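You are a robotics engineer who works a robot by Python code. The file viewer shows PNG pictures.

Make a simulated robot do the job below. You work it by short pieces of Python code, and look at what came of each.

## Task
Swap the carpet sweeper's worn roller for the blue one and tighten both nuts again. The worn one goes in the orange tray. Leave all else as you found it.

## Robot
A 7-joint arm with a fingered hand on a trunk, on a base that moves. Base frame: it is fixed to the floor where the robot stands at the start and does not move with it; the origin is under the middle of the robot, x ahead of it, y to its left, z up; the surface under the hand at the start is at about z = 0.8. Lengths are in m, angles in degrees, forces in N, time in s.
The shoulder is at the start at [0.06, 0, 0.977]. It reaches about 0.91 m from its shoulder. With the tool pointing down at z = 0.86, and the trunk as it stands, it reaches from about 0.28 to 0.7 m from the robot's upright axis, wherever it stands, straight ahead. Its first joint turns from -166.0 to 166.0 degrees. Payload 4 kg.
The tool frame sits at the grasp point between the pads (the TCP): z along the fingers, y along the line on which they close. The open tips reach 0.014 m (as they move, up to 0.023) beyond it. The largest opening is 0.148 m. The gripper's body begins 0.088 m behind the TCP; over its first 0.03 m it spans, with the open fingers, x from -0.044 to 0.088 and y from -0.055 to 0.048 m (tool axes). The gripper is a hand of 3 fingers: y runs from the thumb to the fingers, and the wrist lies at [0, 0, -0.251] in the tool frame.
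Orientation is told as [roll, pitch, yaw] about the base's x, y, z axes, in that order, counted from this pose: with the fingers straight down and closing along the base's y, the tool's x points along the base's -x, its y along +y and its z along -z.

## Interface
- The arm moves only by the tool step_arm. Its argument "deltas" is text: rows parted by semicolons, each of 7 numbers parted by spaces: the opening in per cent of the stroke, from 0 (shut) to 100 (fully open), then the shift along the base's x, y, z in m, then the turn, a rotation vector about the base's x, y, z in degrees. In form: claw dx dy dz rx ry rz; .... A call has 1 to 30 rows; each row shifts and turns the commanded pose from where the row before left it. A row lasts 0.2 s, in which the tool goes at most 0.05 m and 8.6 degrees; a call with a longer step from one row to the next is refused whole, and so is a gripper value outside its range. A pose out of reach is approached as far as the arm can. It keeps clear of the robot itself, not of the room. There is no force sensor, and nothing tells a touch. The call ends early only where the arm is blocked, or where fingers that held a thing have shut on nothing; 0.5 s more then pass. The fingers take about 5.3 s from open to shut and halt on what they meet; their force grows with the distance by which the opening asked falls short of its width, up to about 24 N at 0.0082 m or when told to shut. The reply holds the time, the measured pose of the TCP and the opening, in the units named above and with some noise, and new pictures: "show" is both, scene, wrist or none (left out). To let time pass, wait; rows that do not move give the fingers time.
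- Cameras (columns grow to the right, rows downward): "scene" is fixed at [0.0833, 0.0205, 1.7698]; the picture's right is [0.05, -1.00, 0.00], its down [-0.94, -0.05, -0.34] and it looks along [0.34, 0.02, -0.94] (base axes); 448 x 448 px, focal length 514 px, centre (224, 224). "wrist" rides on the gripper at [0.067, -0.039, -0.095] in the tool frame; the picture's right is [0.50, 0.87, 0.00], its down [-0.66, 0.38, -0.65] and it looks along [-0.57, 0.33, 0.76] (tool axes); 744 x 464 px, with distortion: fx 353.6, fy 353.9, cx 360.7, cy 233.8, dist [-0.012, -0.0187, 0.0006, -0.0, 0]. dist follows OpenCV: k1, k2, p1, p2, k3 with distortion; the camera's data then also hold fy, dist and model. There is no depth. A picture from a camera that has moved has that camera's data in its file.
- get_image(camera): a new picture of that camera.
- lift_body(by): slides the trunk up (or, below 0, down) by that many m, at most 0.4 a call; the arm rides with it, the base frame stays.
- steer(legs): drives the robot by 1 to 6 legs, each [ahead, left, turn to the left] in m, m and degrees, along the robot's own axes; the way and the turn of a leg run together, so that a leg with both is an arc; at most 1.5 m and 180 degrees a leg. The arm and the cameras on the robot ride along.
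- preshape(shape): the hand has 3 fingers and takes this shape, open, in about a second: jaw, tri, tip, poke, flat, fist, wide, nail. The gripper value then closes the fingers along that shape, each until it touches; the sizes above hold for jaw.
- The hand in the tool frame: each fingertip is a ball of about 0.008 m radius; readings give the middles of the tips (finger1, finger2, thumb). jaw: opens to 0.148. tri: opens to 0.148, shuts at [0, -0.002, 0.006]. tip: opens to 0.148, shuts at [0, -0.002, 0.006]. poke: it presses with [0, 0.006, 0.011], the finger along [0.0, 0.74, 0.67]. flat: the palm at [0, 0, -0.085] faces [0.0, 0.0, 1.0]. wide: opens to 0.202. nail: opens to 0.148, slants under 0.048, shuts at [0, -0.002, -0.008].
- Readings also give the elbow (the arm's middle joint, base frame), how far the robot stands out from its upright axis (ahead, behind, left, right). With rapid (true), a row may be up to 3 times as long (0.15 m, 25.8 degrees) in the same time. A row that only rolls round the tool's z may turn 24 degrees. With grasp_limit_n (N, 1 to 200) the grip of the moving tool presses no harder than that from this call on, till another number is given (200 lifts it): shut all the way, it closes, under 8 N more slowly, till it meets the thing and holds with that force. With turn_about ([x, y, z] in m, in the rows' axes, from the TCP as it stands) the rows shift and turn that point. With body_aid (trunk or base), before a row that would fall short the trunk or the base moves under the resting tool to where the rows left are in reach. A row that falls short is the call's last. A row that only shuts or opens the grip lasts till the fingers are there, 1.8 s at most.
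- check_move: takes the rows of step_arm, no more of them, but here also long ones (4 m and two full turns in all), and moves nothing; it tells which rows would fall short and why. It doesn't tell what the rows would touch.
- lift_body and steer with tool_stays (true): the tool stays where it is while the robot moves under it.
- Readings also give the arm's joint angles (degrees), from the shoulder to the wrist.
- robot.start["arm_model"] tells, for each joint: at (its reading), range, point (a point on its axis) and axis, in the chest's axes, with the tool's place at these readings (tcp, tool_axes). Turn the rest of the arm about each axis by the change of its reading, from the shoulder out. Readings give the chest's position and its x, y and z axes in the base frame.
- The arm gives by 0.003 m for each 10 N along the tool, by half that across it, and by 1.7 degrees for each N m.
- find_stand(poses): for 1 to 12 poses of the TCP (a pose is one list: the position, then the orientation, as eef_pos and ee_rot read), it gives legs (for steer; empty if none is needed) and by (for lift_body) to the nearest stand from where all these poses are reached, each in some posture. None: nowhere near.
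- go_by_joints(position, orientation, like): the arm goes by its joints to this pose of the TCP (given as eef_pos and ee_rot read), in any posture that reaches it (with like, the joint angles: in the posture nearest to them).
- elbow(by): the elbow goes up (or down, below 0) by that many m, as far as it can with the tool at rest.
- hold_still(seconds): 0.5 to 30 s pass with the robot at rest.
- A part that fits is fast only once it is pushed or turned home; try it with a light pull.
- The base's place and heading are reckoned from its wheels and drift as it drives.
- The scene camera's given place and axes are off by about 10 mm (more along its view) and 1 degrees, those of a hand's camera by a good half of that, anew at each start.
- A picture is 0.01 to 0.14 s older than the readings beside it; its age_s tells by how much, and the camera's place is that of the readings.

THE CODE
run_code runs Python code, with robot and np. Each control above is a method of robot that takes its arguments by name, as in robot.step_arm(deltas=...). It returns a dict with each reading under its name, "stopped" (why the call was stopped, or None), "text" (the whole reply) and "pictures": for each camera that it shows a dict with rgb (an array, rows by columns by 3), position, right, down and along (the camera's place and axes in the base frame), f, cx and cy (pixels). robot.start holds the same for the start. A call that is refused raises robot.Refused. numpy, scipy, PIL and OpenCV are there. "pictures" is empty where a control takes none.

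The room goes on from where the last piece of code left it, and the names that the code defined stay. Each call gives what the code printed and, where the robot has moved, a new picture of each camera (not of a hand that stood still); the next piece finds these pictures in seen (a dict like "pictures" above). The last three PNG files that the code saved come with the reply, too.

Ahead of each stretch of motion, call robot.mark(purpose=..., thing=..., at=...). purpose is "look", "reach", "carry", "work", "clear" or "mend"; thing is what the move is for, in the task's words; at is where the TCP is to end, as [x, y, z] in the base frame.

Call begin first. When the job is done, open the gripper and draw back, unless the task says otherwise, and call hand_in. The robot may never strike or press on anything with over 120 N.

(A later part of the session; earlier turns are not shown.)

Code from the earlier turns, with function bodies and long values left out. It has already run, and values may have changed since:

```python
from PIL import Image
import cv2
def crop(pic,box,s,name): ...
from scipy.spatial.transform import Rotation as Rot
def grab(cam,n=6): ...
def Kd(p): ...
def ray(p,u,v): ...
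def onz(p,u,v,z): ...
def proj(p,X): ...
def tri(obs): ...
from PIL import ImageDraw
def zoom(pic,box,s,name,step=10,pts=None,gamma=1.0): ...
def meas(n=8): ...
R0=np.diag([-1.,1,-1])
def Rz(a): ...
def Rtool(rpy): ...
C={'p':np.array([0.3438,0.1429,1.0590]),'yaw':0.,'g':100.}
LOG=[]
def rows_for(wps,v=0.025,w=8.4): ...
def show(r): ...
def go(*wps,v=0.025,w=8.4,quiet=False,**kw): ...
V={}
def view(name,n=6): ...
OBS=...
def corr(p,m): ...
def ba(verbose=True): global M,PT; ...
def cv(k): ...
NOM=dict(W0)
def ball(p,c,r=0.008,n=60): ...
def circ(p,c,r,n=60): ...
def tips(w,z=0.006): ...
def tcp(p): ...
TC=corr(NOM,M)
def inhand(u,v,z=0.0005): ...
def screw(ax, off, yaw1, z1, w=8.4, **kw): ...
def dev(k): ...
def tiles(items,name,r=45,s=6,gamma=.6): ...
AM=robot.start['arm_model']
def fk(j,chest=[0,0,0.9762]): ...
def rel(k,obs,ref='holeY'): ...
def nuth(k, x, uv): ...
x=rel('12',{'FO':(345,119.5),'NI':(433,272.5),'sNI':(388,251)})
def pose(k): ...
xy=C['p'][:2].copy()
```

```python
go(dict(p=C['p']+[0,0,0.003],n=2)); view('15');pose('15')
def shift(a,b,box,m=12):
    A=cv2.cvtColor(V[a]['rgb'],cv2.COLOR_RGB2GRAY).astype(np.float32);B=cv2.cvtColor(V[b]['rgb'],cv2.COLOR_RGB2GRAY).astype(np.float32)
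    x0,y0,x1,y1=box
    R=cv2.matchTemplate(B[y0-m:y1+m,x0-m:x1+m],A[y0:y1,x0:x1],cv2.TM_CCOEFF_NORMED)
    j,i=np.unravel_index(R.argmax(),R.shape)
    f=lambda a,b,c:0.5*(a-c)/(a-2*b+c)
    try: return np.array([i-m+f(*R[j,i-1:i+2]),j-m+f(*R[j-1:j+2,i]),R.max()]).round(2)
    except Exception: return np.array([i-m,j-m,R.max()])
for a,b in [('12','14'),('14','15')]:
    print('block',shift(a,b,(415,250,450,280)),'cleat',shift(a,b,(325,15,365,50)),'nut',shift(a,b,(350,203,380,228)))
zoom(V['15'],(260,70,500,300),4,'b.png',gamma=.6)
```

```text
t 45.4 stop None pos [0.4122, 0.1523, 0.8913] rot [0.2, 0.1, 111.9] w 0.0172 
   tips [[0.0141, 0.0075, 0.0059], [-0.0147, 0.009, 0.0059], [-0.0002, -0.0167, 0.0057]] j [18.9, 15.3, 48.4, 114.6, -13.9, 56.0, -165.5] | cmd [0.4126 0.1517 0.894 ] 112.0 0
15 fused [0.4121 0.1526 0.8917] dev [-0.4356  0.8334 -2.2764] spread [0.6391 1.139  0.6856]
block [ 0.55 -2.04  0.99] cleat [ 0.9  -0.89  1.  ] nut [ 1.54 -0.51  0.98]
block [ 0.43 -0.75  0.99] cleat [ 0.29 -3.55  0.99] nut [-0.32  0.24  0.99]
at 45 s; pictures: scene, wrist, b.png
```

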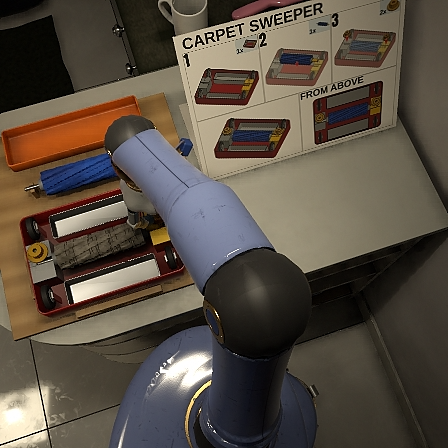

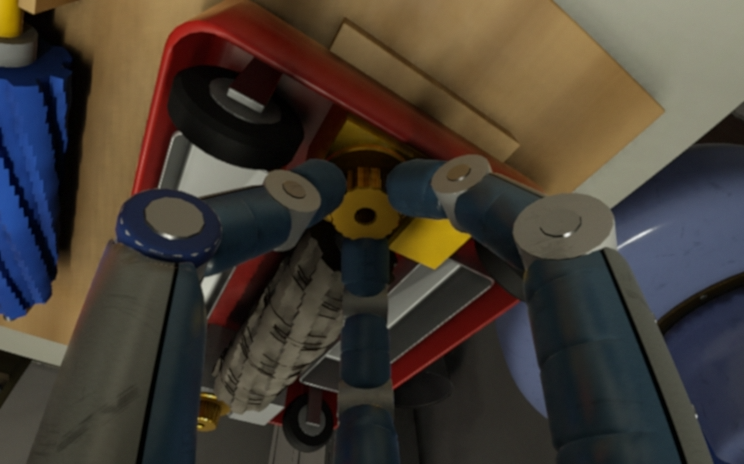

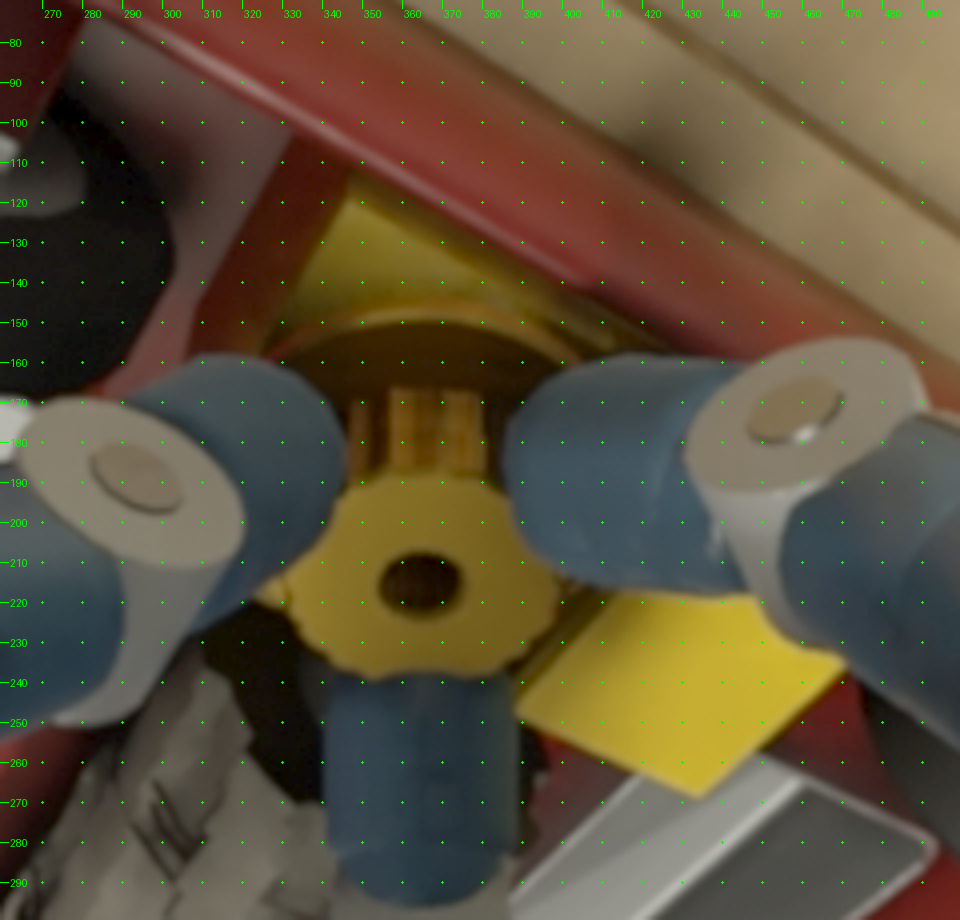

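```python
zg=0.8872;prev='14';TURN={'Y':338+340+344}
for i in range(4,6):
    zg+=0.0012
    go(dict(p=[*xy,zg],n=2),dict(g=23),dict(yaw=-232,w=23.9),dict(g=0),quiet=True); view('g%d'%i,2)
    go(dict(p=[*xy,zg+0.004],yaw=112,w=16),rapid=True); k='e%d'%i;view(k);pose(k);TURN['Y']+=344
    b=shift(prev,k,(415,250,450,280));n_=shift(prev,k,(350,203,380,228))
    print(i,'block',b,'cleat',shift(prev,k,(325,15,365,50)),'nut',n_);prev=k
    if not(-3<b[1]-n_[1]<-1) or abs(n_[0])>4 or abs(n_[1])>3: break
zoom(V[k],(260,70,500,300),4,'b.png',gamma=.6)
```

```text
t 56.3 stop None pos [0.4132, 0.1523, 0.8922] rot [0.1, 0.2, 112.1] w 0.019 
   tips [[0.0153, 0.0095, 0.0059], [-0.015, 0.0085, 0.0056], [-0.0011, -0.0169, 0.005]] j [17.8, 15.1, 47.1, 114.8, -13.6, 55.7, -166.0] | cmd [0.4126 0.1517 0.8924] 112.0 0
e4 fused [0.4125 0.1523 0.8907] dev [-0.1025  0.5499 -1.656 ] spread [1.7964 1.0239 2.652 ]
4 block [ 0.58 -2.91  0.98] cleat [ 0.38 -1.64  0.99] nut [ 0.74 -1.9   0.99]
t 67.1 stop None pos [0.4121, 0.1514, 0.8951] rot [0.3, 0.0, 112.5] w 0.0209 
   tips [[0.0151, 0.0075, 0.0052], [-0.0139, 0.0077, 0.005], [-0.0011, -0.0169, 0.005]] j [17.0, 14.8, 46.1, 114.3, -12.8, 56.3, -167.2] | cmd [0.4126 0.1517 0.8936] 112.0 0
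e5 fused [0.4117 0.1522 0.8943] dev [-0.8351  0.4799  0.6815] spread [0.6357 1.5131 1.775 ]
5 block [-2.35 -6.46  0.96] cleat [ 0.2  -1.94  0.99] nut [-0.66 -2.02  0.99]
at 67 s; pictures: scene, wrist, b.png
```

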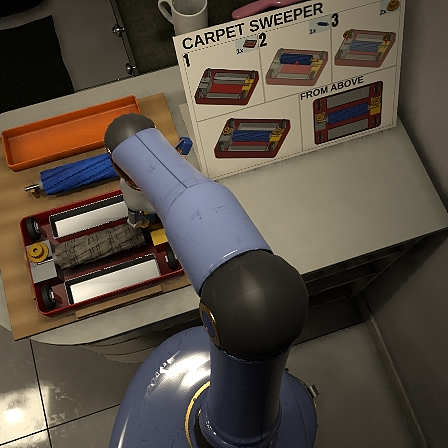

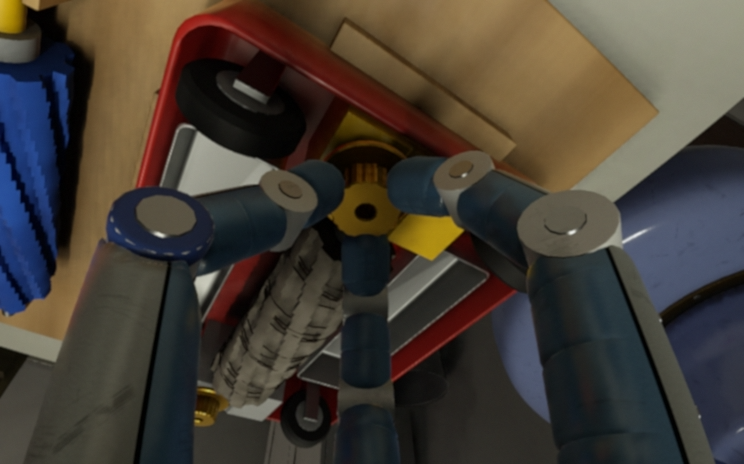

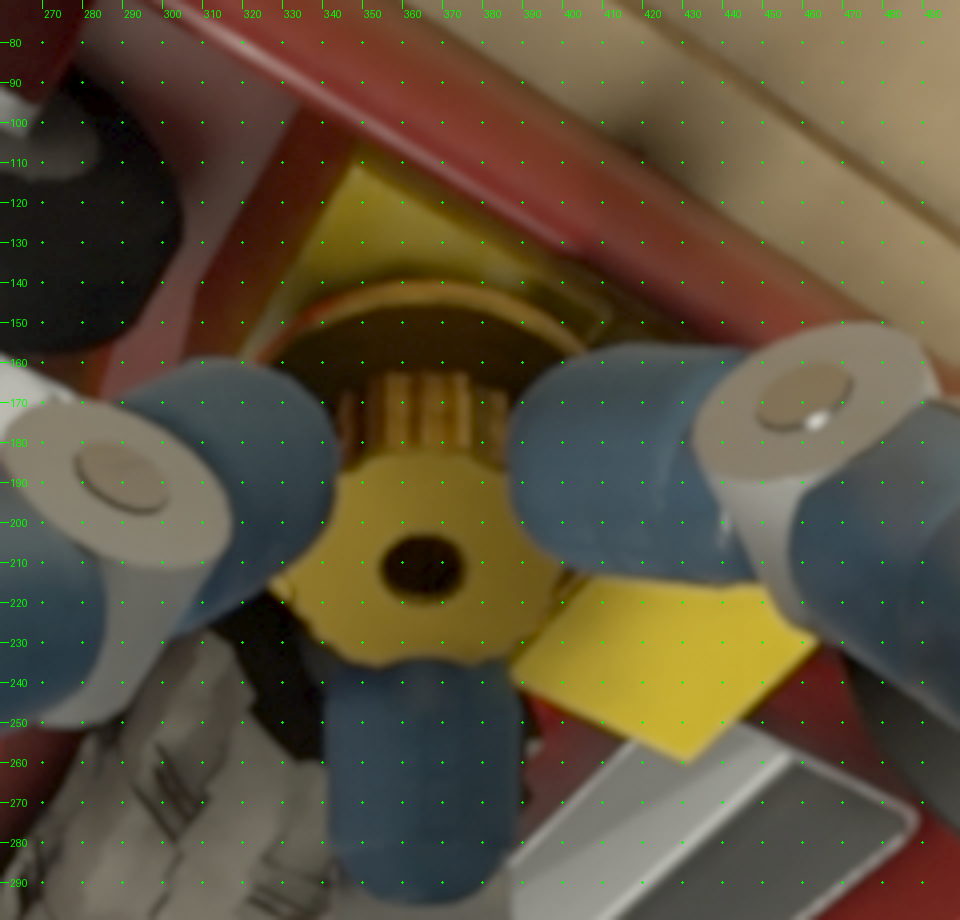

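```python
x=rel('e5',{'FO':(348.3,110),'NI':(431.3,261),'sNI':(387,239.5)});nuth('e5',x,(365.3,211.7))
robot.mark(purpose='carry',thing='nut from the yellow block',at=[0.43,0.09,0.83])
go(dict(p=C['p']+[0,0,0.005],n=2)); view('16');pose('16')
b=shift('e5','16',(415,238,450,268));print('block',b,'cleat',shift('e5','16',(325,15,365,50)),'nut',shift('e5','16',(350,200,380,225)))
if b[1]<-5:
    go(dict(p=C['p']+[0,0,0.022],n=3)); view('17');pose('17')
    zoom(V['17'],(0,0,744,464),2,'a.png',step=20,gamma=.7)
```

```text
e5 holeY [0.4108 0.152  0.8844 0.0338] minus tcp [-0.6906 -0.9363 -9.9994] res [ 0.2  0.3  1.1  0.4 -1.4 -0.8]
  nut up by 7.5 mm, miss 0.5
t 67.9 stop None pos [0.4127, 0.1517, 0.8993] rot [0.2, 0.1, 112.4] w 0.0212 
   tips [[0.0151, 0.0075, 0.0052], [-0.0139, 0.0077, 0.005], [-0.0011, -0.0169, 0.005]] j [17.3, 14.1, 46.2, 113.9, -12.2, 57.1, -167.5] | cmd [0.4126 0.1517 0.8986] 112.0 0
16 fused [0.4124 0.1515 0.8994] dev [-0.1423 -0.1995  0.7667] spread [1.3418 0.3971 0.8487]
block [-1.09 -8.45  0.96] cleat [ 0.42 -4.11  0.99] nut [0.11 0.86 1.  ]
t 68.9 stop None pos [0.4122, 0.151, 0.9213] rot [0.2, 0.0, 112.3] w 0.0212 
   tips [[0.0151, 0.0075, 0.0052], [-0.0142, 0.0088, 0.0049], [-0.0011, -0.0169, 0.005]] j [18.4, 12.0, 46.9, 111.7, -10.0, 60.6, -169.4] | cmd [0.4126 0.1517 0.9206] 112.0 0
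17 fused [0.4123 0.1517 0.9212] dev [-0.2817 -0.0007  0.5941] spread [1.1131 1.1038 0.4985]
at 69 s; pictures: scene, wrist, a.png
```

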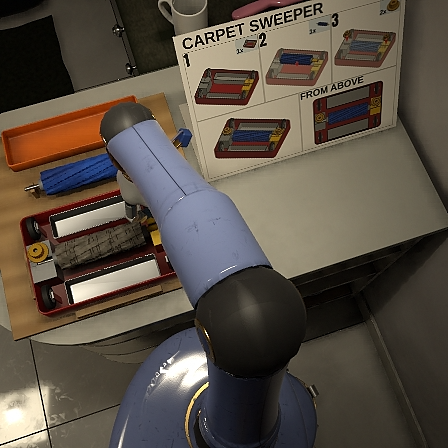

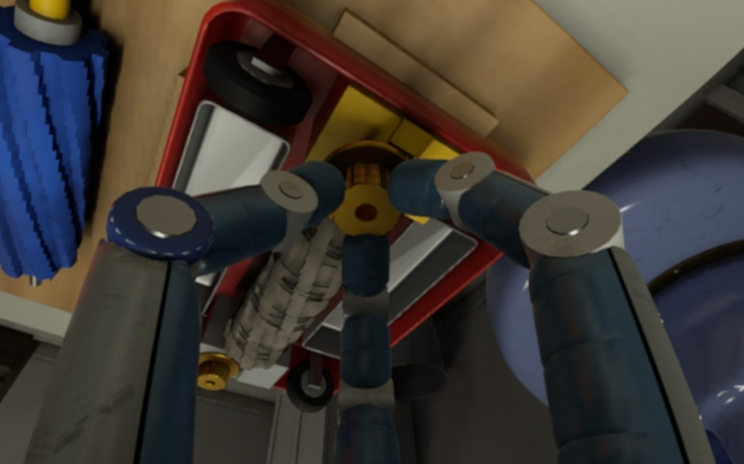

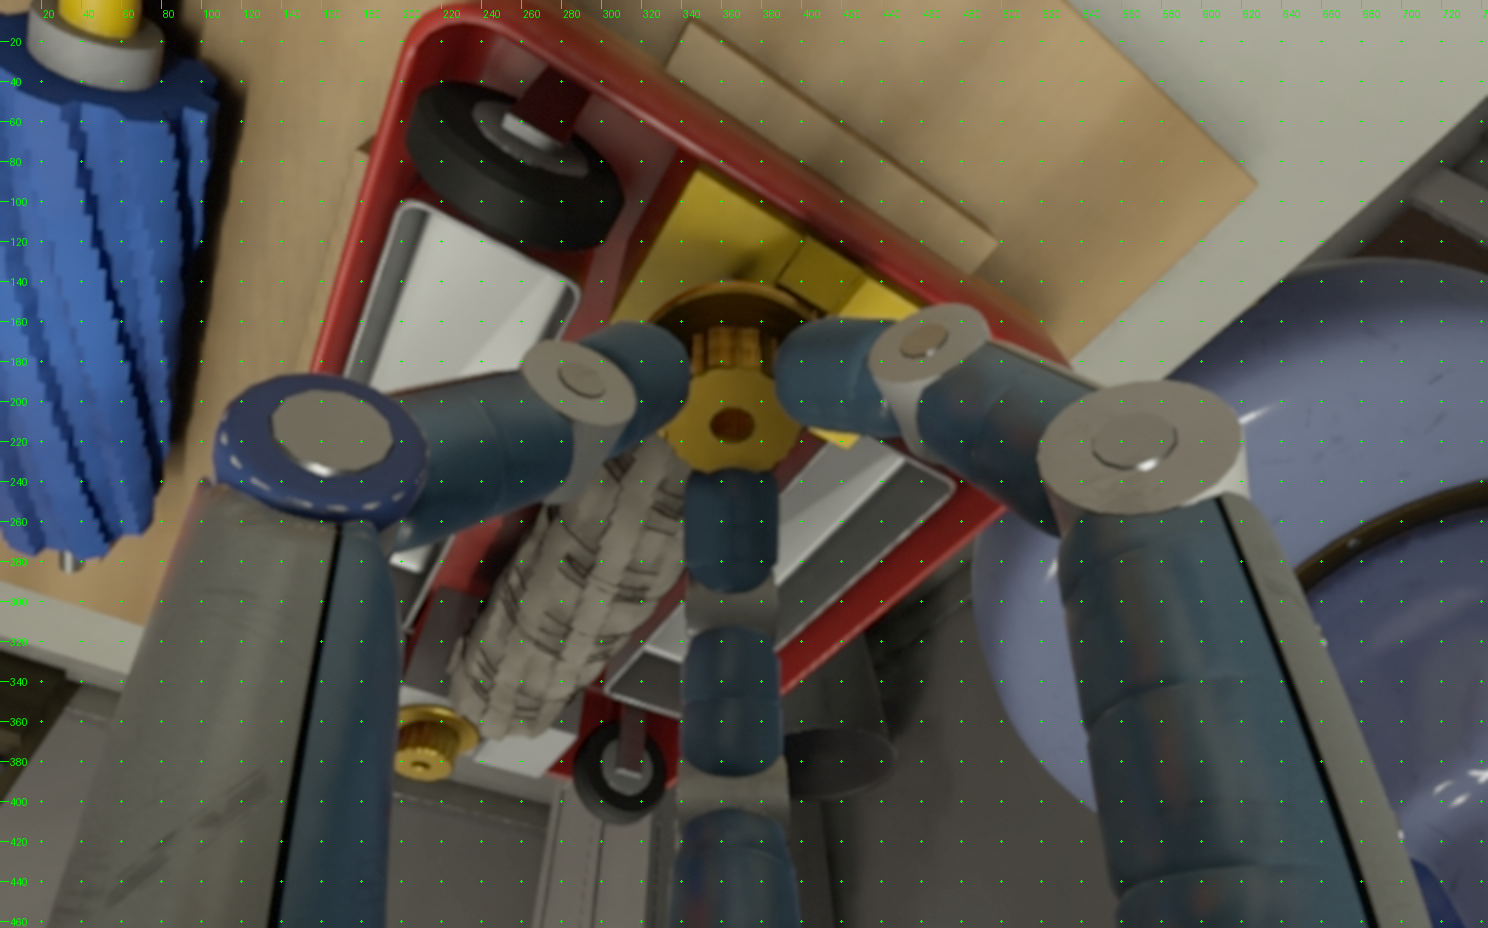

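```python
def gtiles(items,name,r=14,s=10,gamma=.7,cols=5):
    ims=[]
    for k,u,v in items:
        u=int(round(u));v=int(round(v))
        a=cv2.getRectSubPix(V[k]['rgb'].astype(np.float32),(2*r+1,2*r+1),(u,v))
        a=cv2.resize(a,None,fx=s,fy=s,interpolation=cv2.INTER_CUBIC)
        im=Image.fromarray((255*np.clip(a/np.percentile(a,99.5),0,1)**gamma).astype(np.uint8));d=ImageDraw.Draw(im)
        for i in range(-(r//5)*5,r+1,5):
            for j in range(-(r//5)*5,r+1,5):
                x=(r+i+.5)*s;y=(r+j+.5)*s;q=2.5 if i==j==0 else 1;d.ellipse([x-q,y-q,x+q,y+q],fill=(255,0,255) if i==j==0 else (0,200,0))
        d.text((3,3),'%s %d,%d'%(k,u,v),fill=(0,0,255));d.rectangle([0,0,im.width-1,im.height-1],outline=(0,0,0));ims.append(np.array(im))
    while len(ims)%cols: ims.append(ims[0]*0)
    Image.fromarray(np.vstack([np.hstack(ims[i:i+cols]) for i in range(0,len(ims),cols)])).save(name)
gtiles([('0',225,150),('1',341,211),('6',492,247),('11',481,254),('0',575.8,183.6),
('1',193.5,50.3),('2',330.5,235.5),('8',697,77),('12',668,117),('17',628,91),
('4',379,14),('9',381,25),('8',342,16),('17',345,9),('3',409,29),
('0',235,271),('1',436,298),('7',239,369),('8',235,437),('17',209,382)],'a.png')
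nrm=np.array([-.5,.866,0])
for uv in [(447,214),(487,170),(520,230),(620,215),(540,300),(632,260),(680,460)]:
    r=ray(TC,*uv);X=TC['position']-r*(TC['position']@nrm)/(r@nrm);print(uv,np.hypot(*X[:2]).round(4),X[2].round(4))
```

```text
(447, 214) 0.0268 -0.0163
(487, 170) 0.0416 -0.0049
(520, 230) 0.0417 -0.0322
(620, 215) 0.0602 -0.0385
(540, 300) 0.0389 -0.0517
(632, 260) 0.0566 -0.0497
(680, 460) 0.0464 -0.0814
at 69 s; pictures: a.png
```

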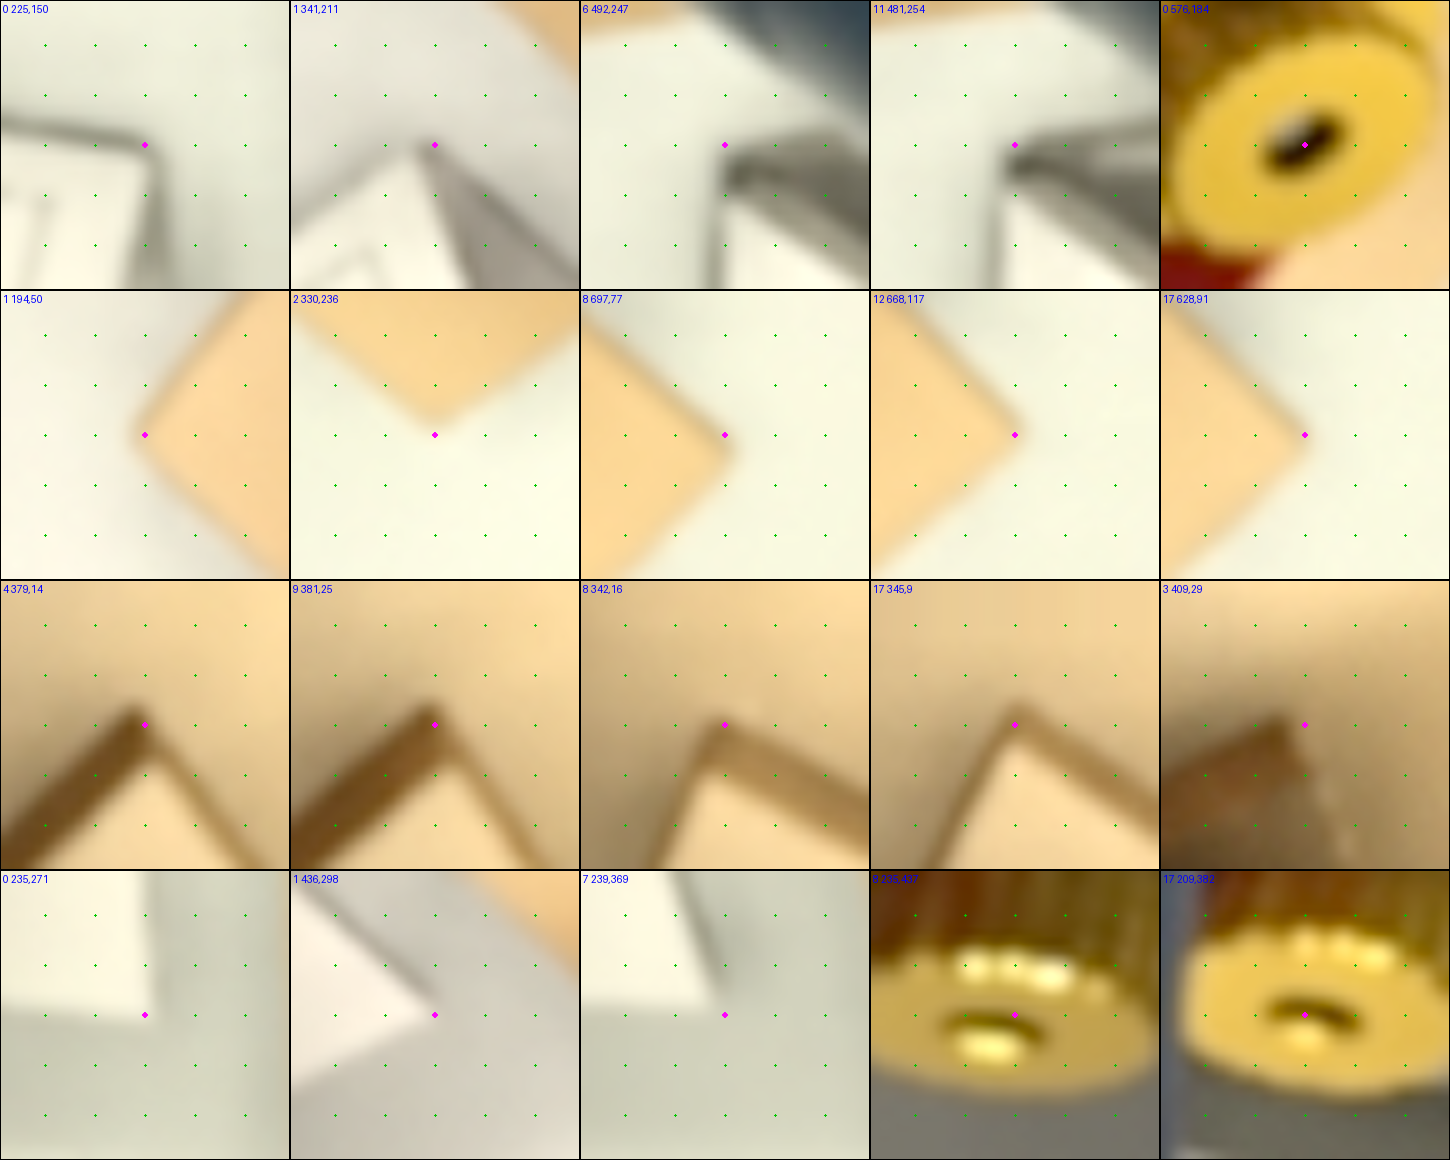

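```python
def fkR(j):
    R=np.array(AM['tool_axes']).T
    for i in range(6,-1,-1):
        a=np.array(AM['axis'][i]);a/=np.linalg.norm(a);R=Rot.from_rotvec(a*np.radians(j[i]-AM['at'][i])).as_matrix()@R
    return R
def fuse(k,r=None):
    p=V[k]
    if 'raw' in p: return
    if r is None:
        m=[r for c,r in LOG if np.allclose(c['p'],p['cmd']['p'],atol=1e-7) and abs(c['yaw']-p['cmd']['yaw'])<1e-4 and c['g']==p['cmd']['g']]
        r=m[-1] if m else robot.start
    t,e=tcp(p);p['raw']=(t,e)
    pos=np.average([r['eef_pos'],fk(r['joint angles'],[0,0,r['chest position'][2]]),t],axis=0,weights=[1,1.5,.7])
    R=Rot.from_matrix([Rtool(r['ee_rot']),Rtool(e),fkR(r['joint angles'])]).mean().as_matrix()
    p['T']=pos;p['R']=R
    p['position']=pos+R@NOM['position']
    for a in ['right','down','along']: p[a]=R@NOM[a]
for k in V: fuse(k)
_view=view
def view(name,n=6):
    p=_view(name,n);fuse(name,LOG[-1][1])
    print(name,'T',p['T'],'dev',((p['T']-C['p'])*1000).round(1),Rot.from_matrix(p['R']@R0).as_euler('xyz',degrees=True).round(2));return p
OBS['boardNR'].update({'1':(193,50),'2':(330.2,235.7),'8':(698,78.8),'12':(669.2,116.8),'17':(629,91.5)})
OBS['cleatBase']={'4':(378.2,11.5),'9':(380.8,22.2),'8':(341.5,15),'17':(345.3,6.3),'3':(406.8,27.3)}
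OBS['cleatTop']={'4':(379.8,17.5),'9':(382.5,28.5),'8':(340.5,21),'17':(344.8,10.7)}
OBS['card']={'0':(225,151.5),'1':(339,211.5),'6':(492.3,251.5),'11':(480,257.5)}
OBS['cardback']={'0':(235.7,271.8),'1':(435.8,297.7),'7':(238,368.7)}
ba();TC=corr(NOM,M);print(TC['position'],proj(TC,[[0,0,0],[0,0,.002]]))
for k,uv in [('0',(575.8,183.8)),('8',(232.8,439)),('17',(210,382.8))]: print(onz(cv(k),*uv,PT['holeY'][2]))
print(tri([(cv('0'),575.8,183.8),(cv('8'),232.8,439),(cv('17'),210,382.8)]))
```

```text
M [-0.0023  0.0033  0.002 ] [ 0.1219  0.5361 -0.1205] sd [0.0007 0.0033 0.0038] [0.151  0.2627 0.3376] cost 25.025289998160797 75
NO [0.367  0.1153 0.8688] [0.0004 0.0004 0.0051] [(0.7, -0.1), (0.3, 0.4), (-0.2, 0.1), (-0.3, 0.1), (-0.2, -0.1)]
NI [0.352  0.1549 0.8683] [0.0003 0.0004 0.005 ] [(-0.2, -0.1), (-0.1, -0.2), (0.2, 0.2), (-0.2, 0.3), (-0.9, 0.0)]
FI [0.42   0.1807 0.8683] [0.0004 0.0003 0.0051] [(0.1, -0.5), (0.3, 0.3), (0.0, -0.0), (0.1, 0.6)]
FO [0.4351 0.141  0.869 ] [0.0003 0.0004 0.0051] [(0.9, -0.7), (0.1, -0.3), (0.9, 0.8), (-0.2, 0.6), (-1.1, -0.1)]
holeY [0.4102 0.1522 0.884 ] [0.0003 0.0002 0.005 ] [(0.6, -0.1), (0.4, 0.2), (0.2, -0.2), (0.3, 1.0), (-0.6, -0.4)]
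studY [0.4103 0.1521 0.8813] [0.0003 0.0003 0.0051] [(0.6, -0.2), (0.2, 0.1), (0.3, 0.1)]
sNI [0.3782 0.1645 0.8686] [0.0003 0.0002 0.0051] [(-0.3, -0.1), (-0.2, 0.3), (-0.2, -0.8), (0.4, 0.8)]
sFI [0.3931 0.1705 0.8672] [0.0003 0.0002 0.0051] [(0.3, 0.3), (0.7, 0.6), (-1.0, -0.0), (0.9, -0.0)]
boardNR [0.3227 0.0254 0.814 ] [0.0009 0.001  0.0051] [(-0.3, 0.5), (0.1, -0.1), (0.6, 0.7), (-1.5, -0.7), (0.4, 0.2)]
boardFR [0.7256 0.1748 0.8055] [0.0071 0.0025 0.0074] [(0.4, 0.1), (0.1, -0.0)]
binfloorFL [0.4039 0.3529 0.8303] [0.003  0.0055 0.0096] [(0.4, -0.3), (0.2, 0.2)]
cleatBase [0.4537 0.1298 0.8157] [0.0005 0.0005 0.0054] [(-0.9, -0.1), (0.8, -0.6), (0.7, 0.6), (0.1, -0.4), (0.1, 0.8)]
cleatTop [0.4537 0.1298 0.8283] [0.0005 0.0005 0.0055] [(-1.0, -0.1), (0.9, -0.4), (0.7, 0.6), (0.1, -0.4)]
card [0.5112 0.0709 0.8061] [0.0009 0.001  0.0052] [(0.3, -0.2), (0.3, 0.3), (-0.3, -0.1), (0.2, 0.2)]
cardback [0.6876 0.1396 0.8081] [0.003  0.002  0.0054] [(0.7, -0.3), (0.4, 0.3), (-0.7, -0.1)]
[ 0.0627 -0.0389 -0.0957] [[364.2947 214.4891]
 [364.2171 210.9501]]
[0.3315 0.3623 0.884 ]
[0.3296 0.3659 0.884 ]
[0.3295 0.3647 0.884 ]
(array([0.3315, 0.3614, 0.8855]), [array([0.1, 0.5]), array([ 0.7, -0.1]), array([-0.1, -0.3])])
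at 69 s; pictures: none, as the robot has not moved
```

```python
PY=np.array([0.439,0.027])
robot.mark(purpose='carry',thing='nut from the yellow block',at=[*PY,0.821])
go(dict(p=[0.429,0.075,0.912],yaw=75),dict(p=[0.437,0.035,0.880],yaw=42),dict(p=[*PY,0.850],yaw=17),dict(p=[*PY,0.827],yaw=0)); view('18')
go(dict(p=[*PY,0.8205],n=3)); view('19')
print('nut',shift('18','19',(350,200,380,225)))
zoom(V['18'],(200,70,560,330),3,'a.png',step=20,gamma=.7)
zoom(V['19'],(200,70,560,330),3,'b.png',step=20,gamma=.7)
```

```text
t 72.3 stop None pos [0.4388, 0.0268, 0.8272] rot [0.0, 0.1, 0.3] w 0.0212 
   tips [[0.0151, 0.0075, 0.0052], [-0.0146, 0.008, 0.0045], [-0.0011, -0.0169, 0.005]] j [14.9, 17.8, 21.7, 120.1, -9.4, 43.8, -77.7] | cmd [0.439 0.027 0.827] 0.0 0
18 T [0.4383 0.027  0.8277] dev [-0.7 -0.   0.7] [-0.02  0.13  0.35]
t 73.3 stop None pos [0.4397, 0.0268, 0.8216] rot [0.0, 0.1, 0.5] w 0.0212 
   tips [[0.0151, 0.0075, 0.0052], [-0.0146, 0.008, 0.0045], [-0.0011, -0.0169, 0.005]] j [14.8, 18.5, 21.5, 120.4, -9.9, 42.7, -77.5] | cmd [0.439  0.027  0.8205] 0.0 0
19 T [0.439  0.0266 0.8217] dev [-0.  -0.4  1.2] [-0.02  0.03  0.48]
nut [-0.14  0.1   0.99]
at 73 s; pictures: scene, wrist, a.png, b.png
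```

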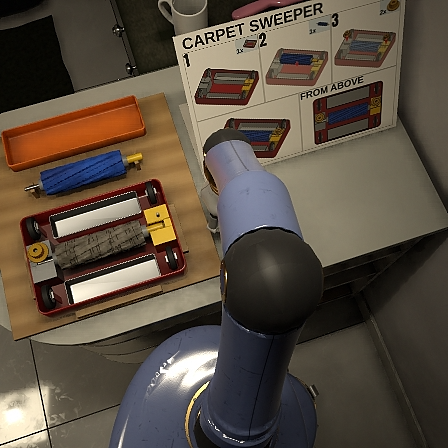

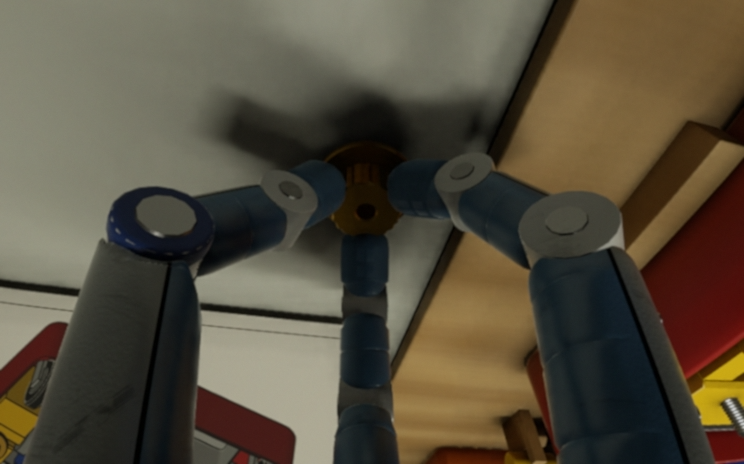

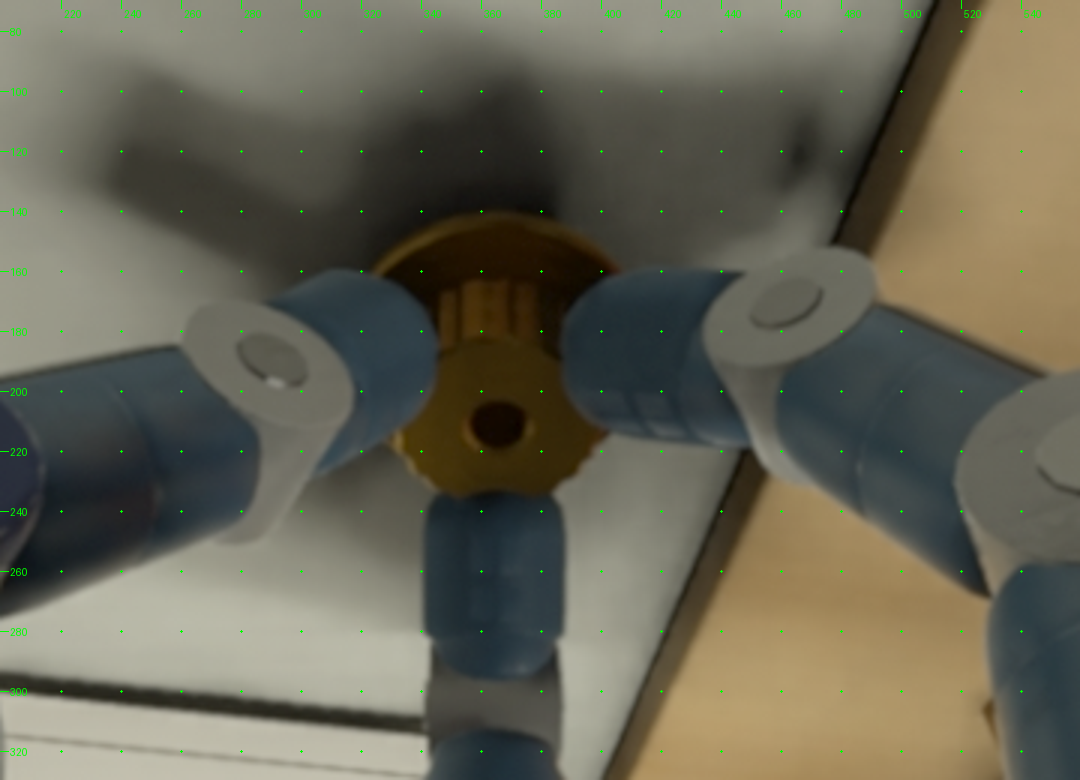

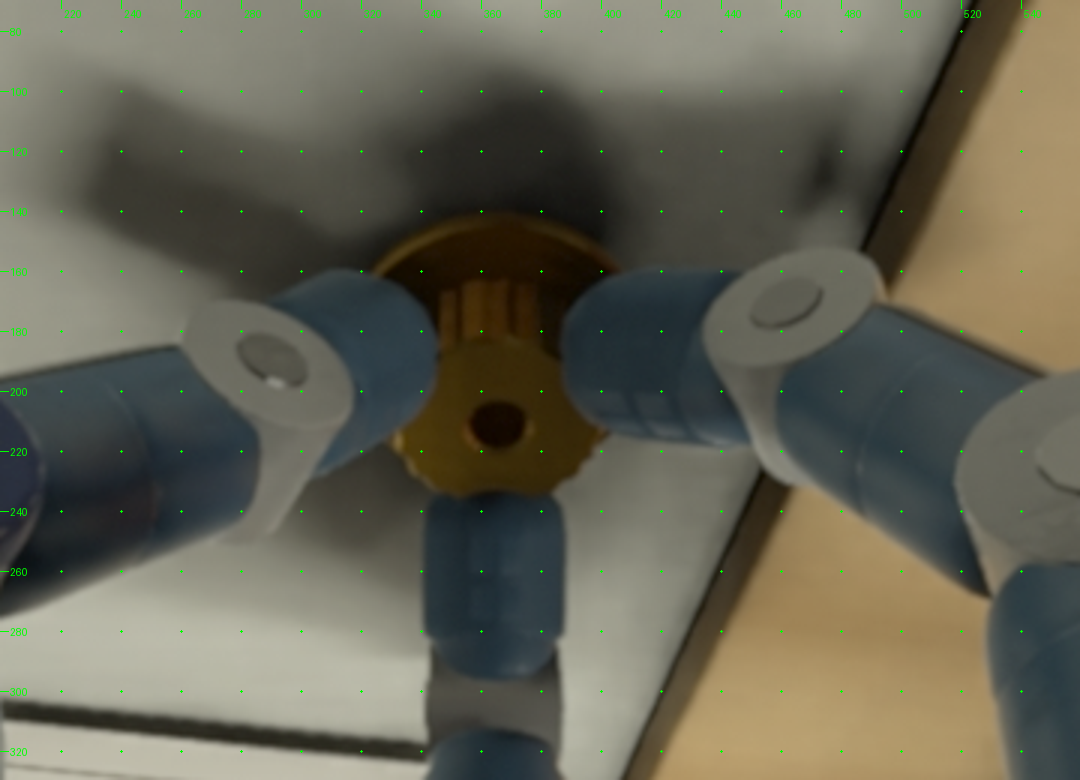

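```python
S2=grab('scene',10)
c=cv('19');g=c['rgb'].astype(float).mean(2)
for v in (20,80,280,350):
    u0=int(555-(v)*0.445);print(v,u0-20,g[v,u0-20:u0+30].round().astype(int))
zoom(V['19'],(380,0,744,464),2.5,'a.png',step=20,gamma=.7)
zoom(S2,(0,80,230,345),5,'b.png',step=10,gamma=.8)
```

```text
20 526 [108 107 106 105 105 104 103 102  99  95  91  87  82  76  72  68  63  57
  41  20   4   4  11  21  25  26  27  26  26  27  27  27  28  28  28  28
  29  31  36  45  54  62  71  81  89  93  93  93  94  95]
80 499 [103 103 102 101 101  99  97  95  93  91  88  85  81  77  72  67  61  55
  45  28   9   3   8  18  23  24  24  25  24  26  27  29  29  30  32  32
  34  42  54  66  77  88  97 104 105 106 106 106 106 107]
280 410 [118 116 115 113 111 111 109 108 107 104 101  99  97  92  89  85  81  73
  53  26  19  30  33  32  33  33  34  34  35  36  43  56  70  83  92  95
  96  97  97  97  98  98  99  99  99  99  99  99  99  99]
350 379 [ 31  30  30  32  35  39  45  52  63  82 102 112 111 109 107 105  99  77
  47  29  36  43  43  43  45  45  47  60  81 101 114 120 121 123 123 122
 122 121 121 122 122 121 121 121 121 121 120 121 121 121]
at 73 s; pictures: a.png, b.png
```

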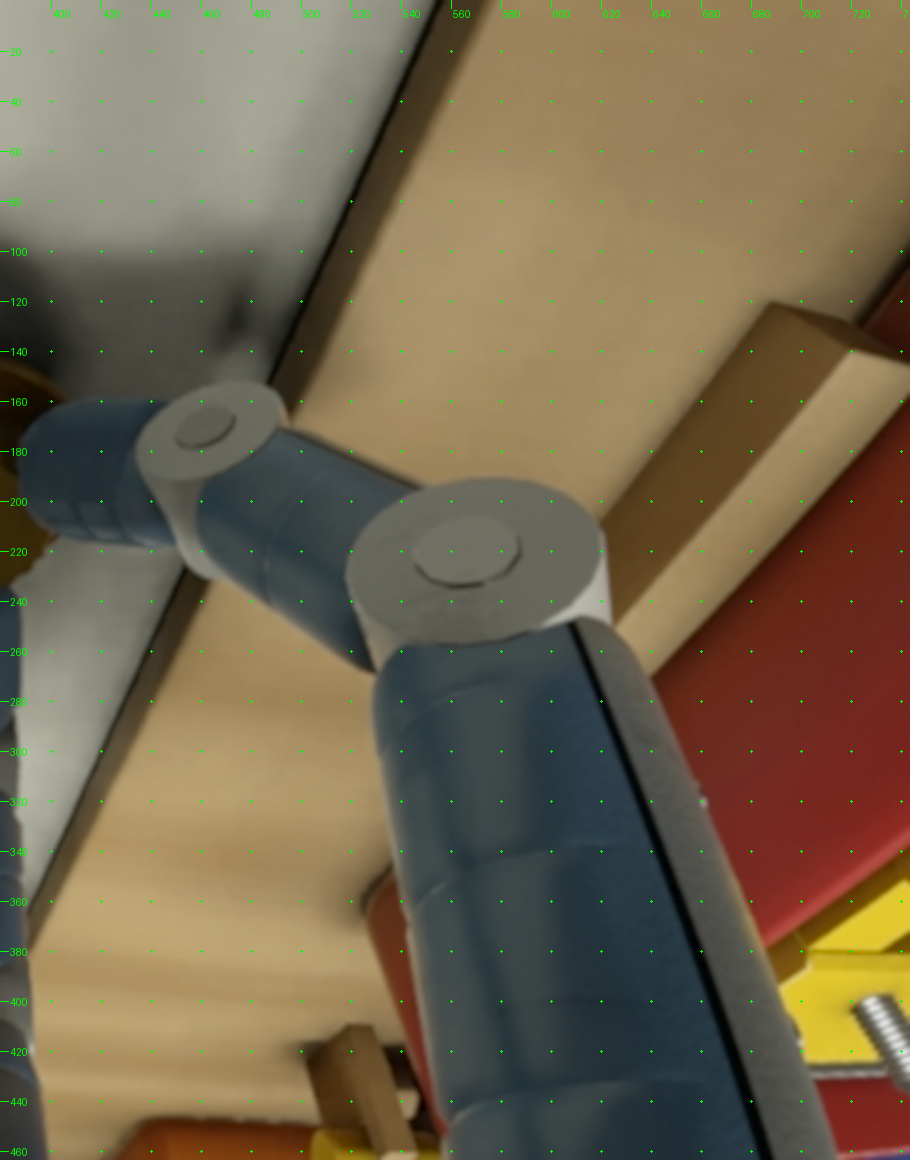

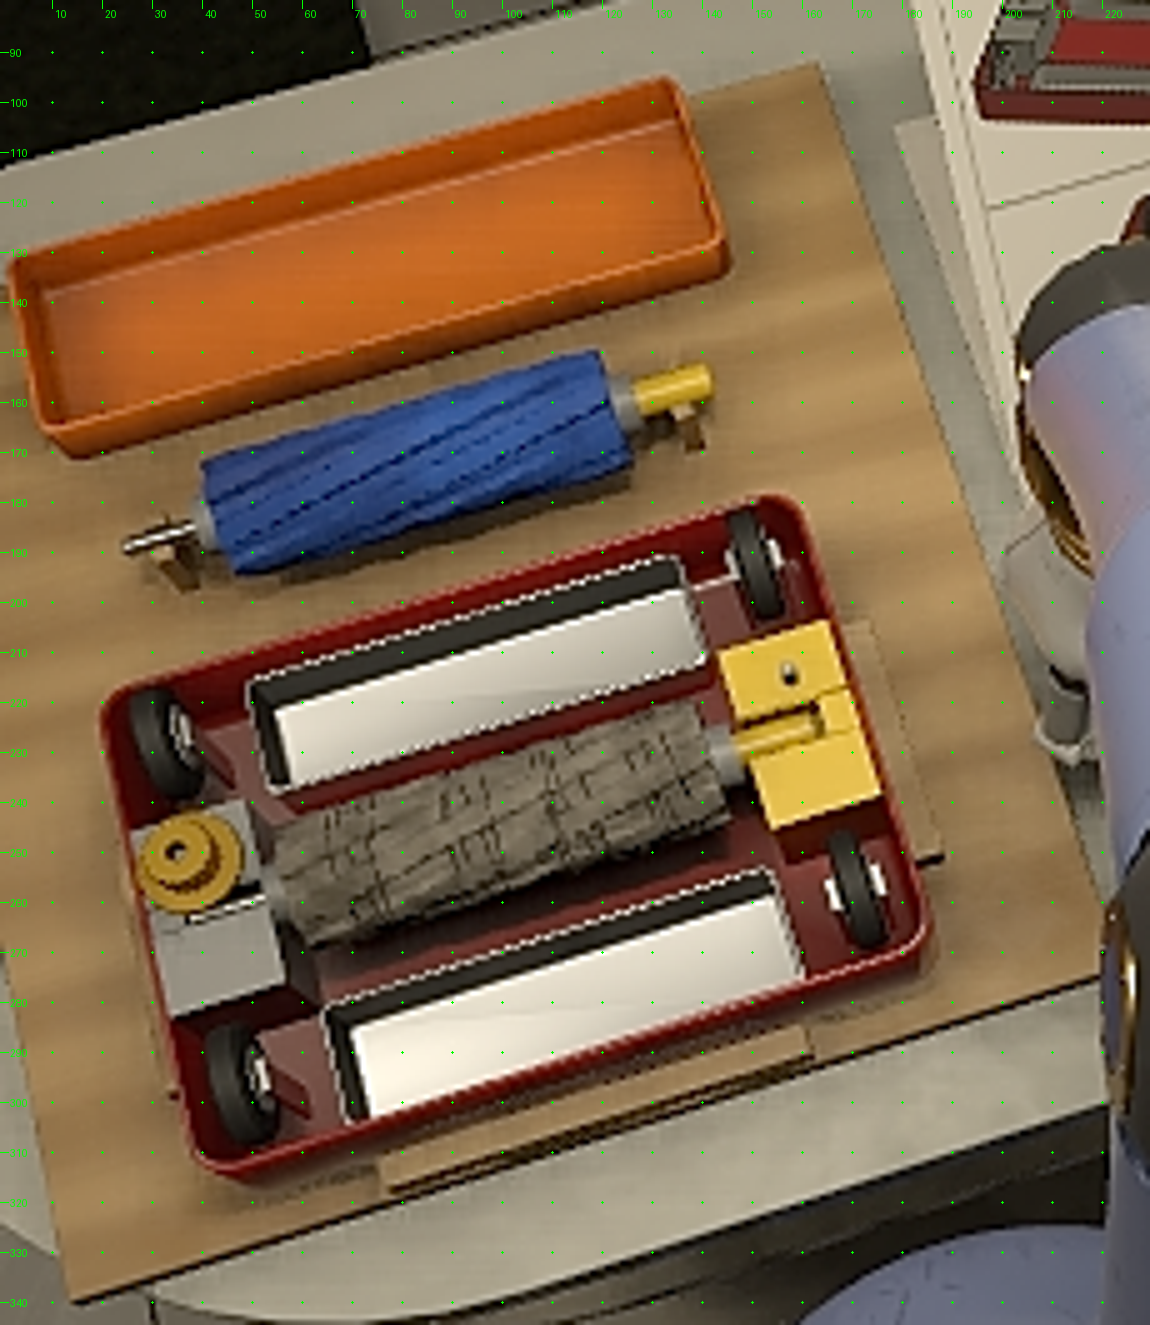

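```python
TH=20.7;A=np.array([np.cos(np.radians(TH)),np.sin(np.radians(TH)),0]);B=np.array([-A[1],A[0],0])
def ab(X): return np.array([X@A,X@B,X[2]])
def xyz(a,b,z): return a*A+b*B+[0,0,z]
def onplane(p,u,v,n,d):
    r=ray(p,u,v);return p['position']+r*(d-p['position']@n)/(r@n)
print(ab(PT['boardNR']),ab(PT['boardFR']),ab(PT['cleatBase']))
for v,ub,ut in [(20,544.5,566.8),(80,517.7,537.7),(280,428,441.6),(350,396.5,407)]:
    print(ab(onplane(c,ut,v,B,ab(PT['boardNR'])[1])),ab(onplane(c,ub,v,B,ab(PT['boardNR'])[1])))
print(ab(onplane(c,688,120,B,ab(PT['cleatBase'])[1])),ab(onplane(c,720,138.5,B,ab(PT['cleatBase'])[1])))
print('card edge',[ab(onplane(c,u,v,A,ab(PT['card'])[0])) for u,v in [(200,303),(340,315)]])
```

```text
[ 0.3109 -0.0903  0.814 ] [ 0.7406 -0.093   0.8055] [ 0.4703 -0.0389  0.8157]
[ 0.3544 -0.0903  0.8159] [ 0.3564 -0.0903  0.8043]
[ 0.3697 -0.0903  0.8155] [ 0.3733 -0.0903  0.804 ]
[ 0.4534 -0.0903  0.8159] [ 0.4669 -0.0903  0.804 ]
[ 0.5098 -0.0903  0.8156] [ 0.529  -0.0903  0.8042]
[ 0.371  -0.0389  0.8163] [ 0.3706 -0.0389  0.8293]
card edge [array([ 0.5032, -0.1994,  0.8042]), array([ 0.5032, -0.1277,  0.8025])]
at 73 s; pictures: none, as the robot has not moved
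```

```python
go(dict(p=[*PY,0.8193],n=1),quiet=True)
robot.mark(purpose='clear',thing='nut from the yellow block',at=[*PY,0.87])
go(dict(g=24),dict(p=[*PY,0.85],n=2),dict(p=[0.436,0.035,0.89],yaw=-25)); view('20')
NG=np.array([0.3312,0.3625])
robot.mark(purpose='reach',thing='nut on the grey block',at=[*NG,0.884])
go(dict(p=[0.425,0.08,0.935],yaw=-58),dict(p=[0.385,0.22,0.955],yaw=-112)); view('21')
go(dict(p=[0.342,0.335,0.945],yaw=-170),dict(p=[*NG,0.915],yaw=-204)); view('22')
zoom(V['20'],(0,0,744,464),2,'a.png',step=20,gamma=.7)
zoom(V['21'],(0,0,744,464),2,'b.png',step=20,gamma=.7)
zoom(V['22'],(260,70,500,300),5,'c.png',gamma=.6)
```

```text
t 76.2 stop None pos [0.4352, 0.0341, 0.8922] rot [-0.2, -0.2, -24.6] w 0.035 
   tips [[0.0217, 0.0124, 0.0064], [-0.0213, 0.0126, 0.0054], [-0.0003, -0.0258, 0.0062]] j [12.4, 10.3, 19.6, 116.2, -4.5, 54.2, -55.8] | cmd [0.436 0.035 0.89 ] -25.0 24
20 T [0.4345 0.0342 0.892 ] dev [-1.5 -0.8  2. ] [ -0.19  -0.13 -24.64]
t 78.8 stop None pos [0.3865, 0.2194, 0.9564] rot [0.0, -0.1, -111.6] w 0.035 
   tips [[0.0217, 0.0124, 0.0064], [-0.0213, 0.0126, 0.0054], [-0.0003, -0.0258, 0.0062]] j [-12.2, 8.6, 24.3, 106.1, -4.0, 66.2, 59.5] | cmd [0.385 0.22  0.955] -112.0 24
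21 T [0.3852 0.2198 0.9565] dev [ 0.2 -0.2  1.5] [   0.01   -0.17 -111.64]
t 81.6 stop None pos [0.3312, 0.3637, 0.9162] rot [0.4, -0.1, 156.4] w 0.035 
   tips [[0.0217, 0.0124, 0.0064], [-0.0213, 0.0126, 0.0054], [-0.0003, -0.0258, 0.0062]] j [-38.0, 20.9, 19.2, 97.0, -7.5, 63.7, 173.1] | cmd [0.3312 0.3625 0.915 ] -204.0 24
22 T [0.3315 0.3632 0.9162] dev [0.3 0.7 1.2] [  0.33  -0.07 156.37]
at 82 s; pictures: scene, wrist, a.png, b.png, c.png
```

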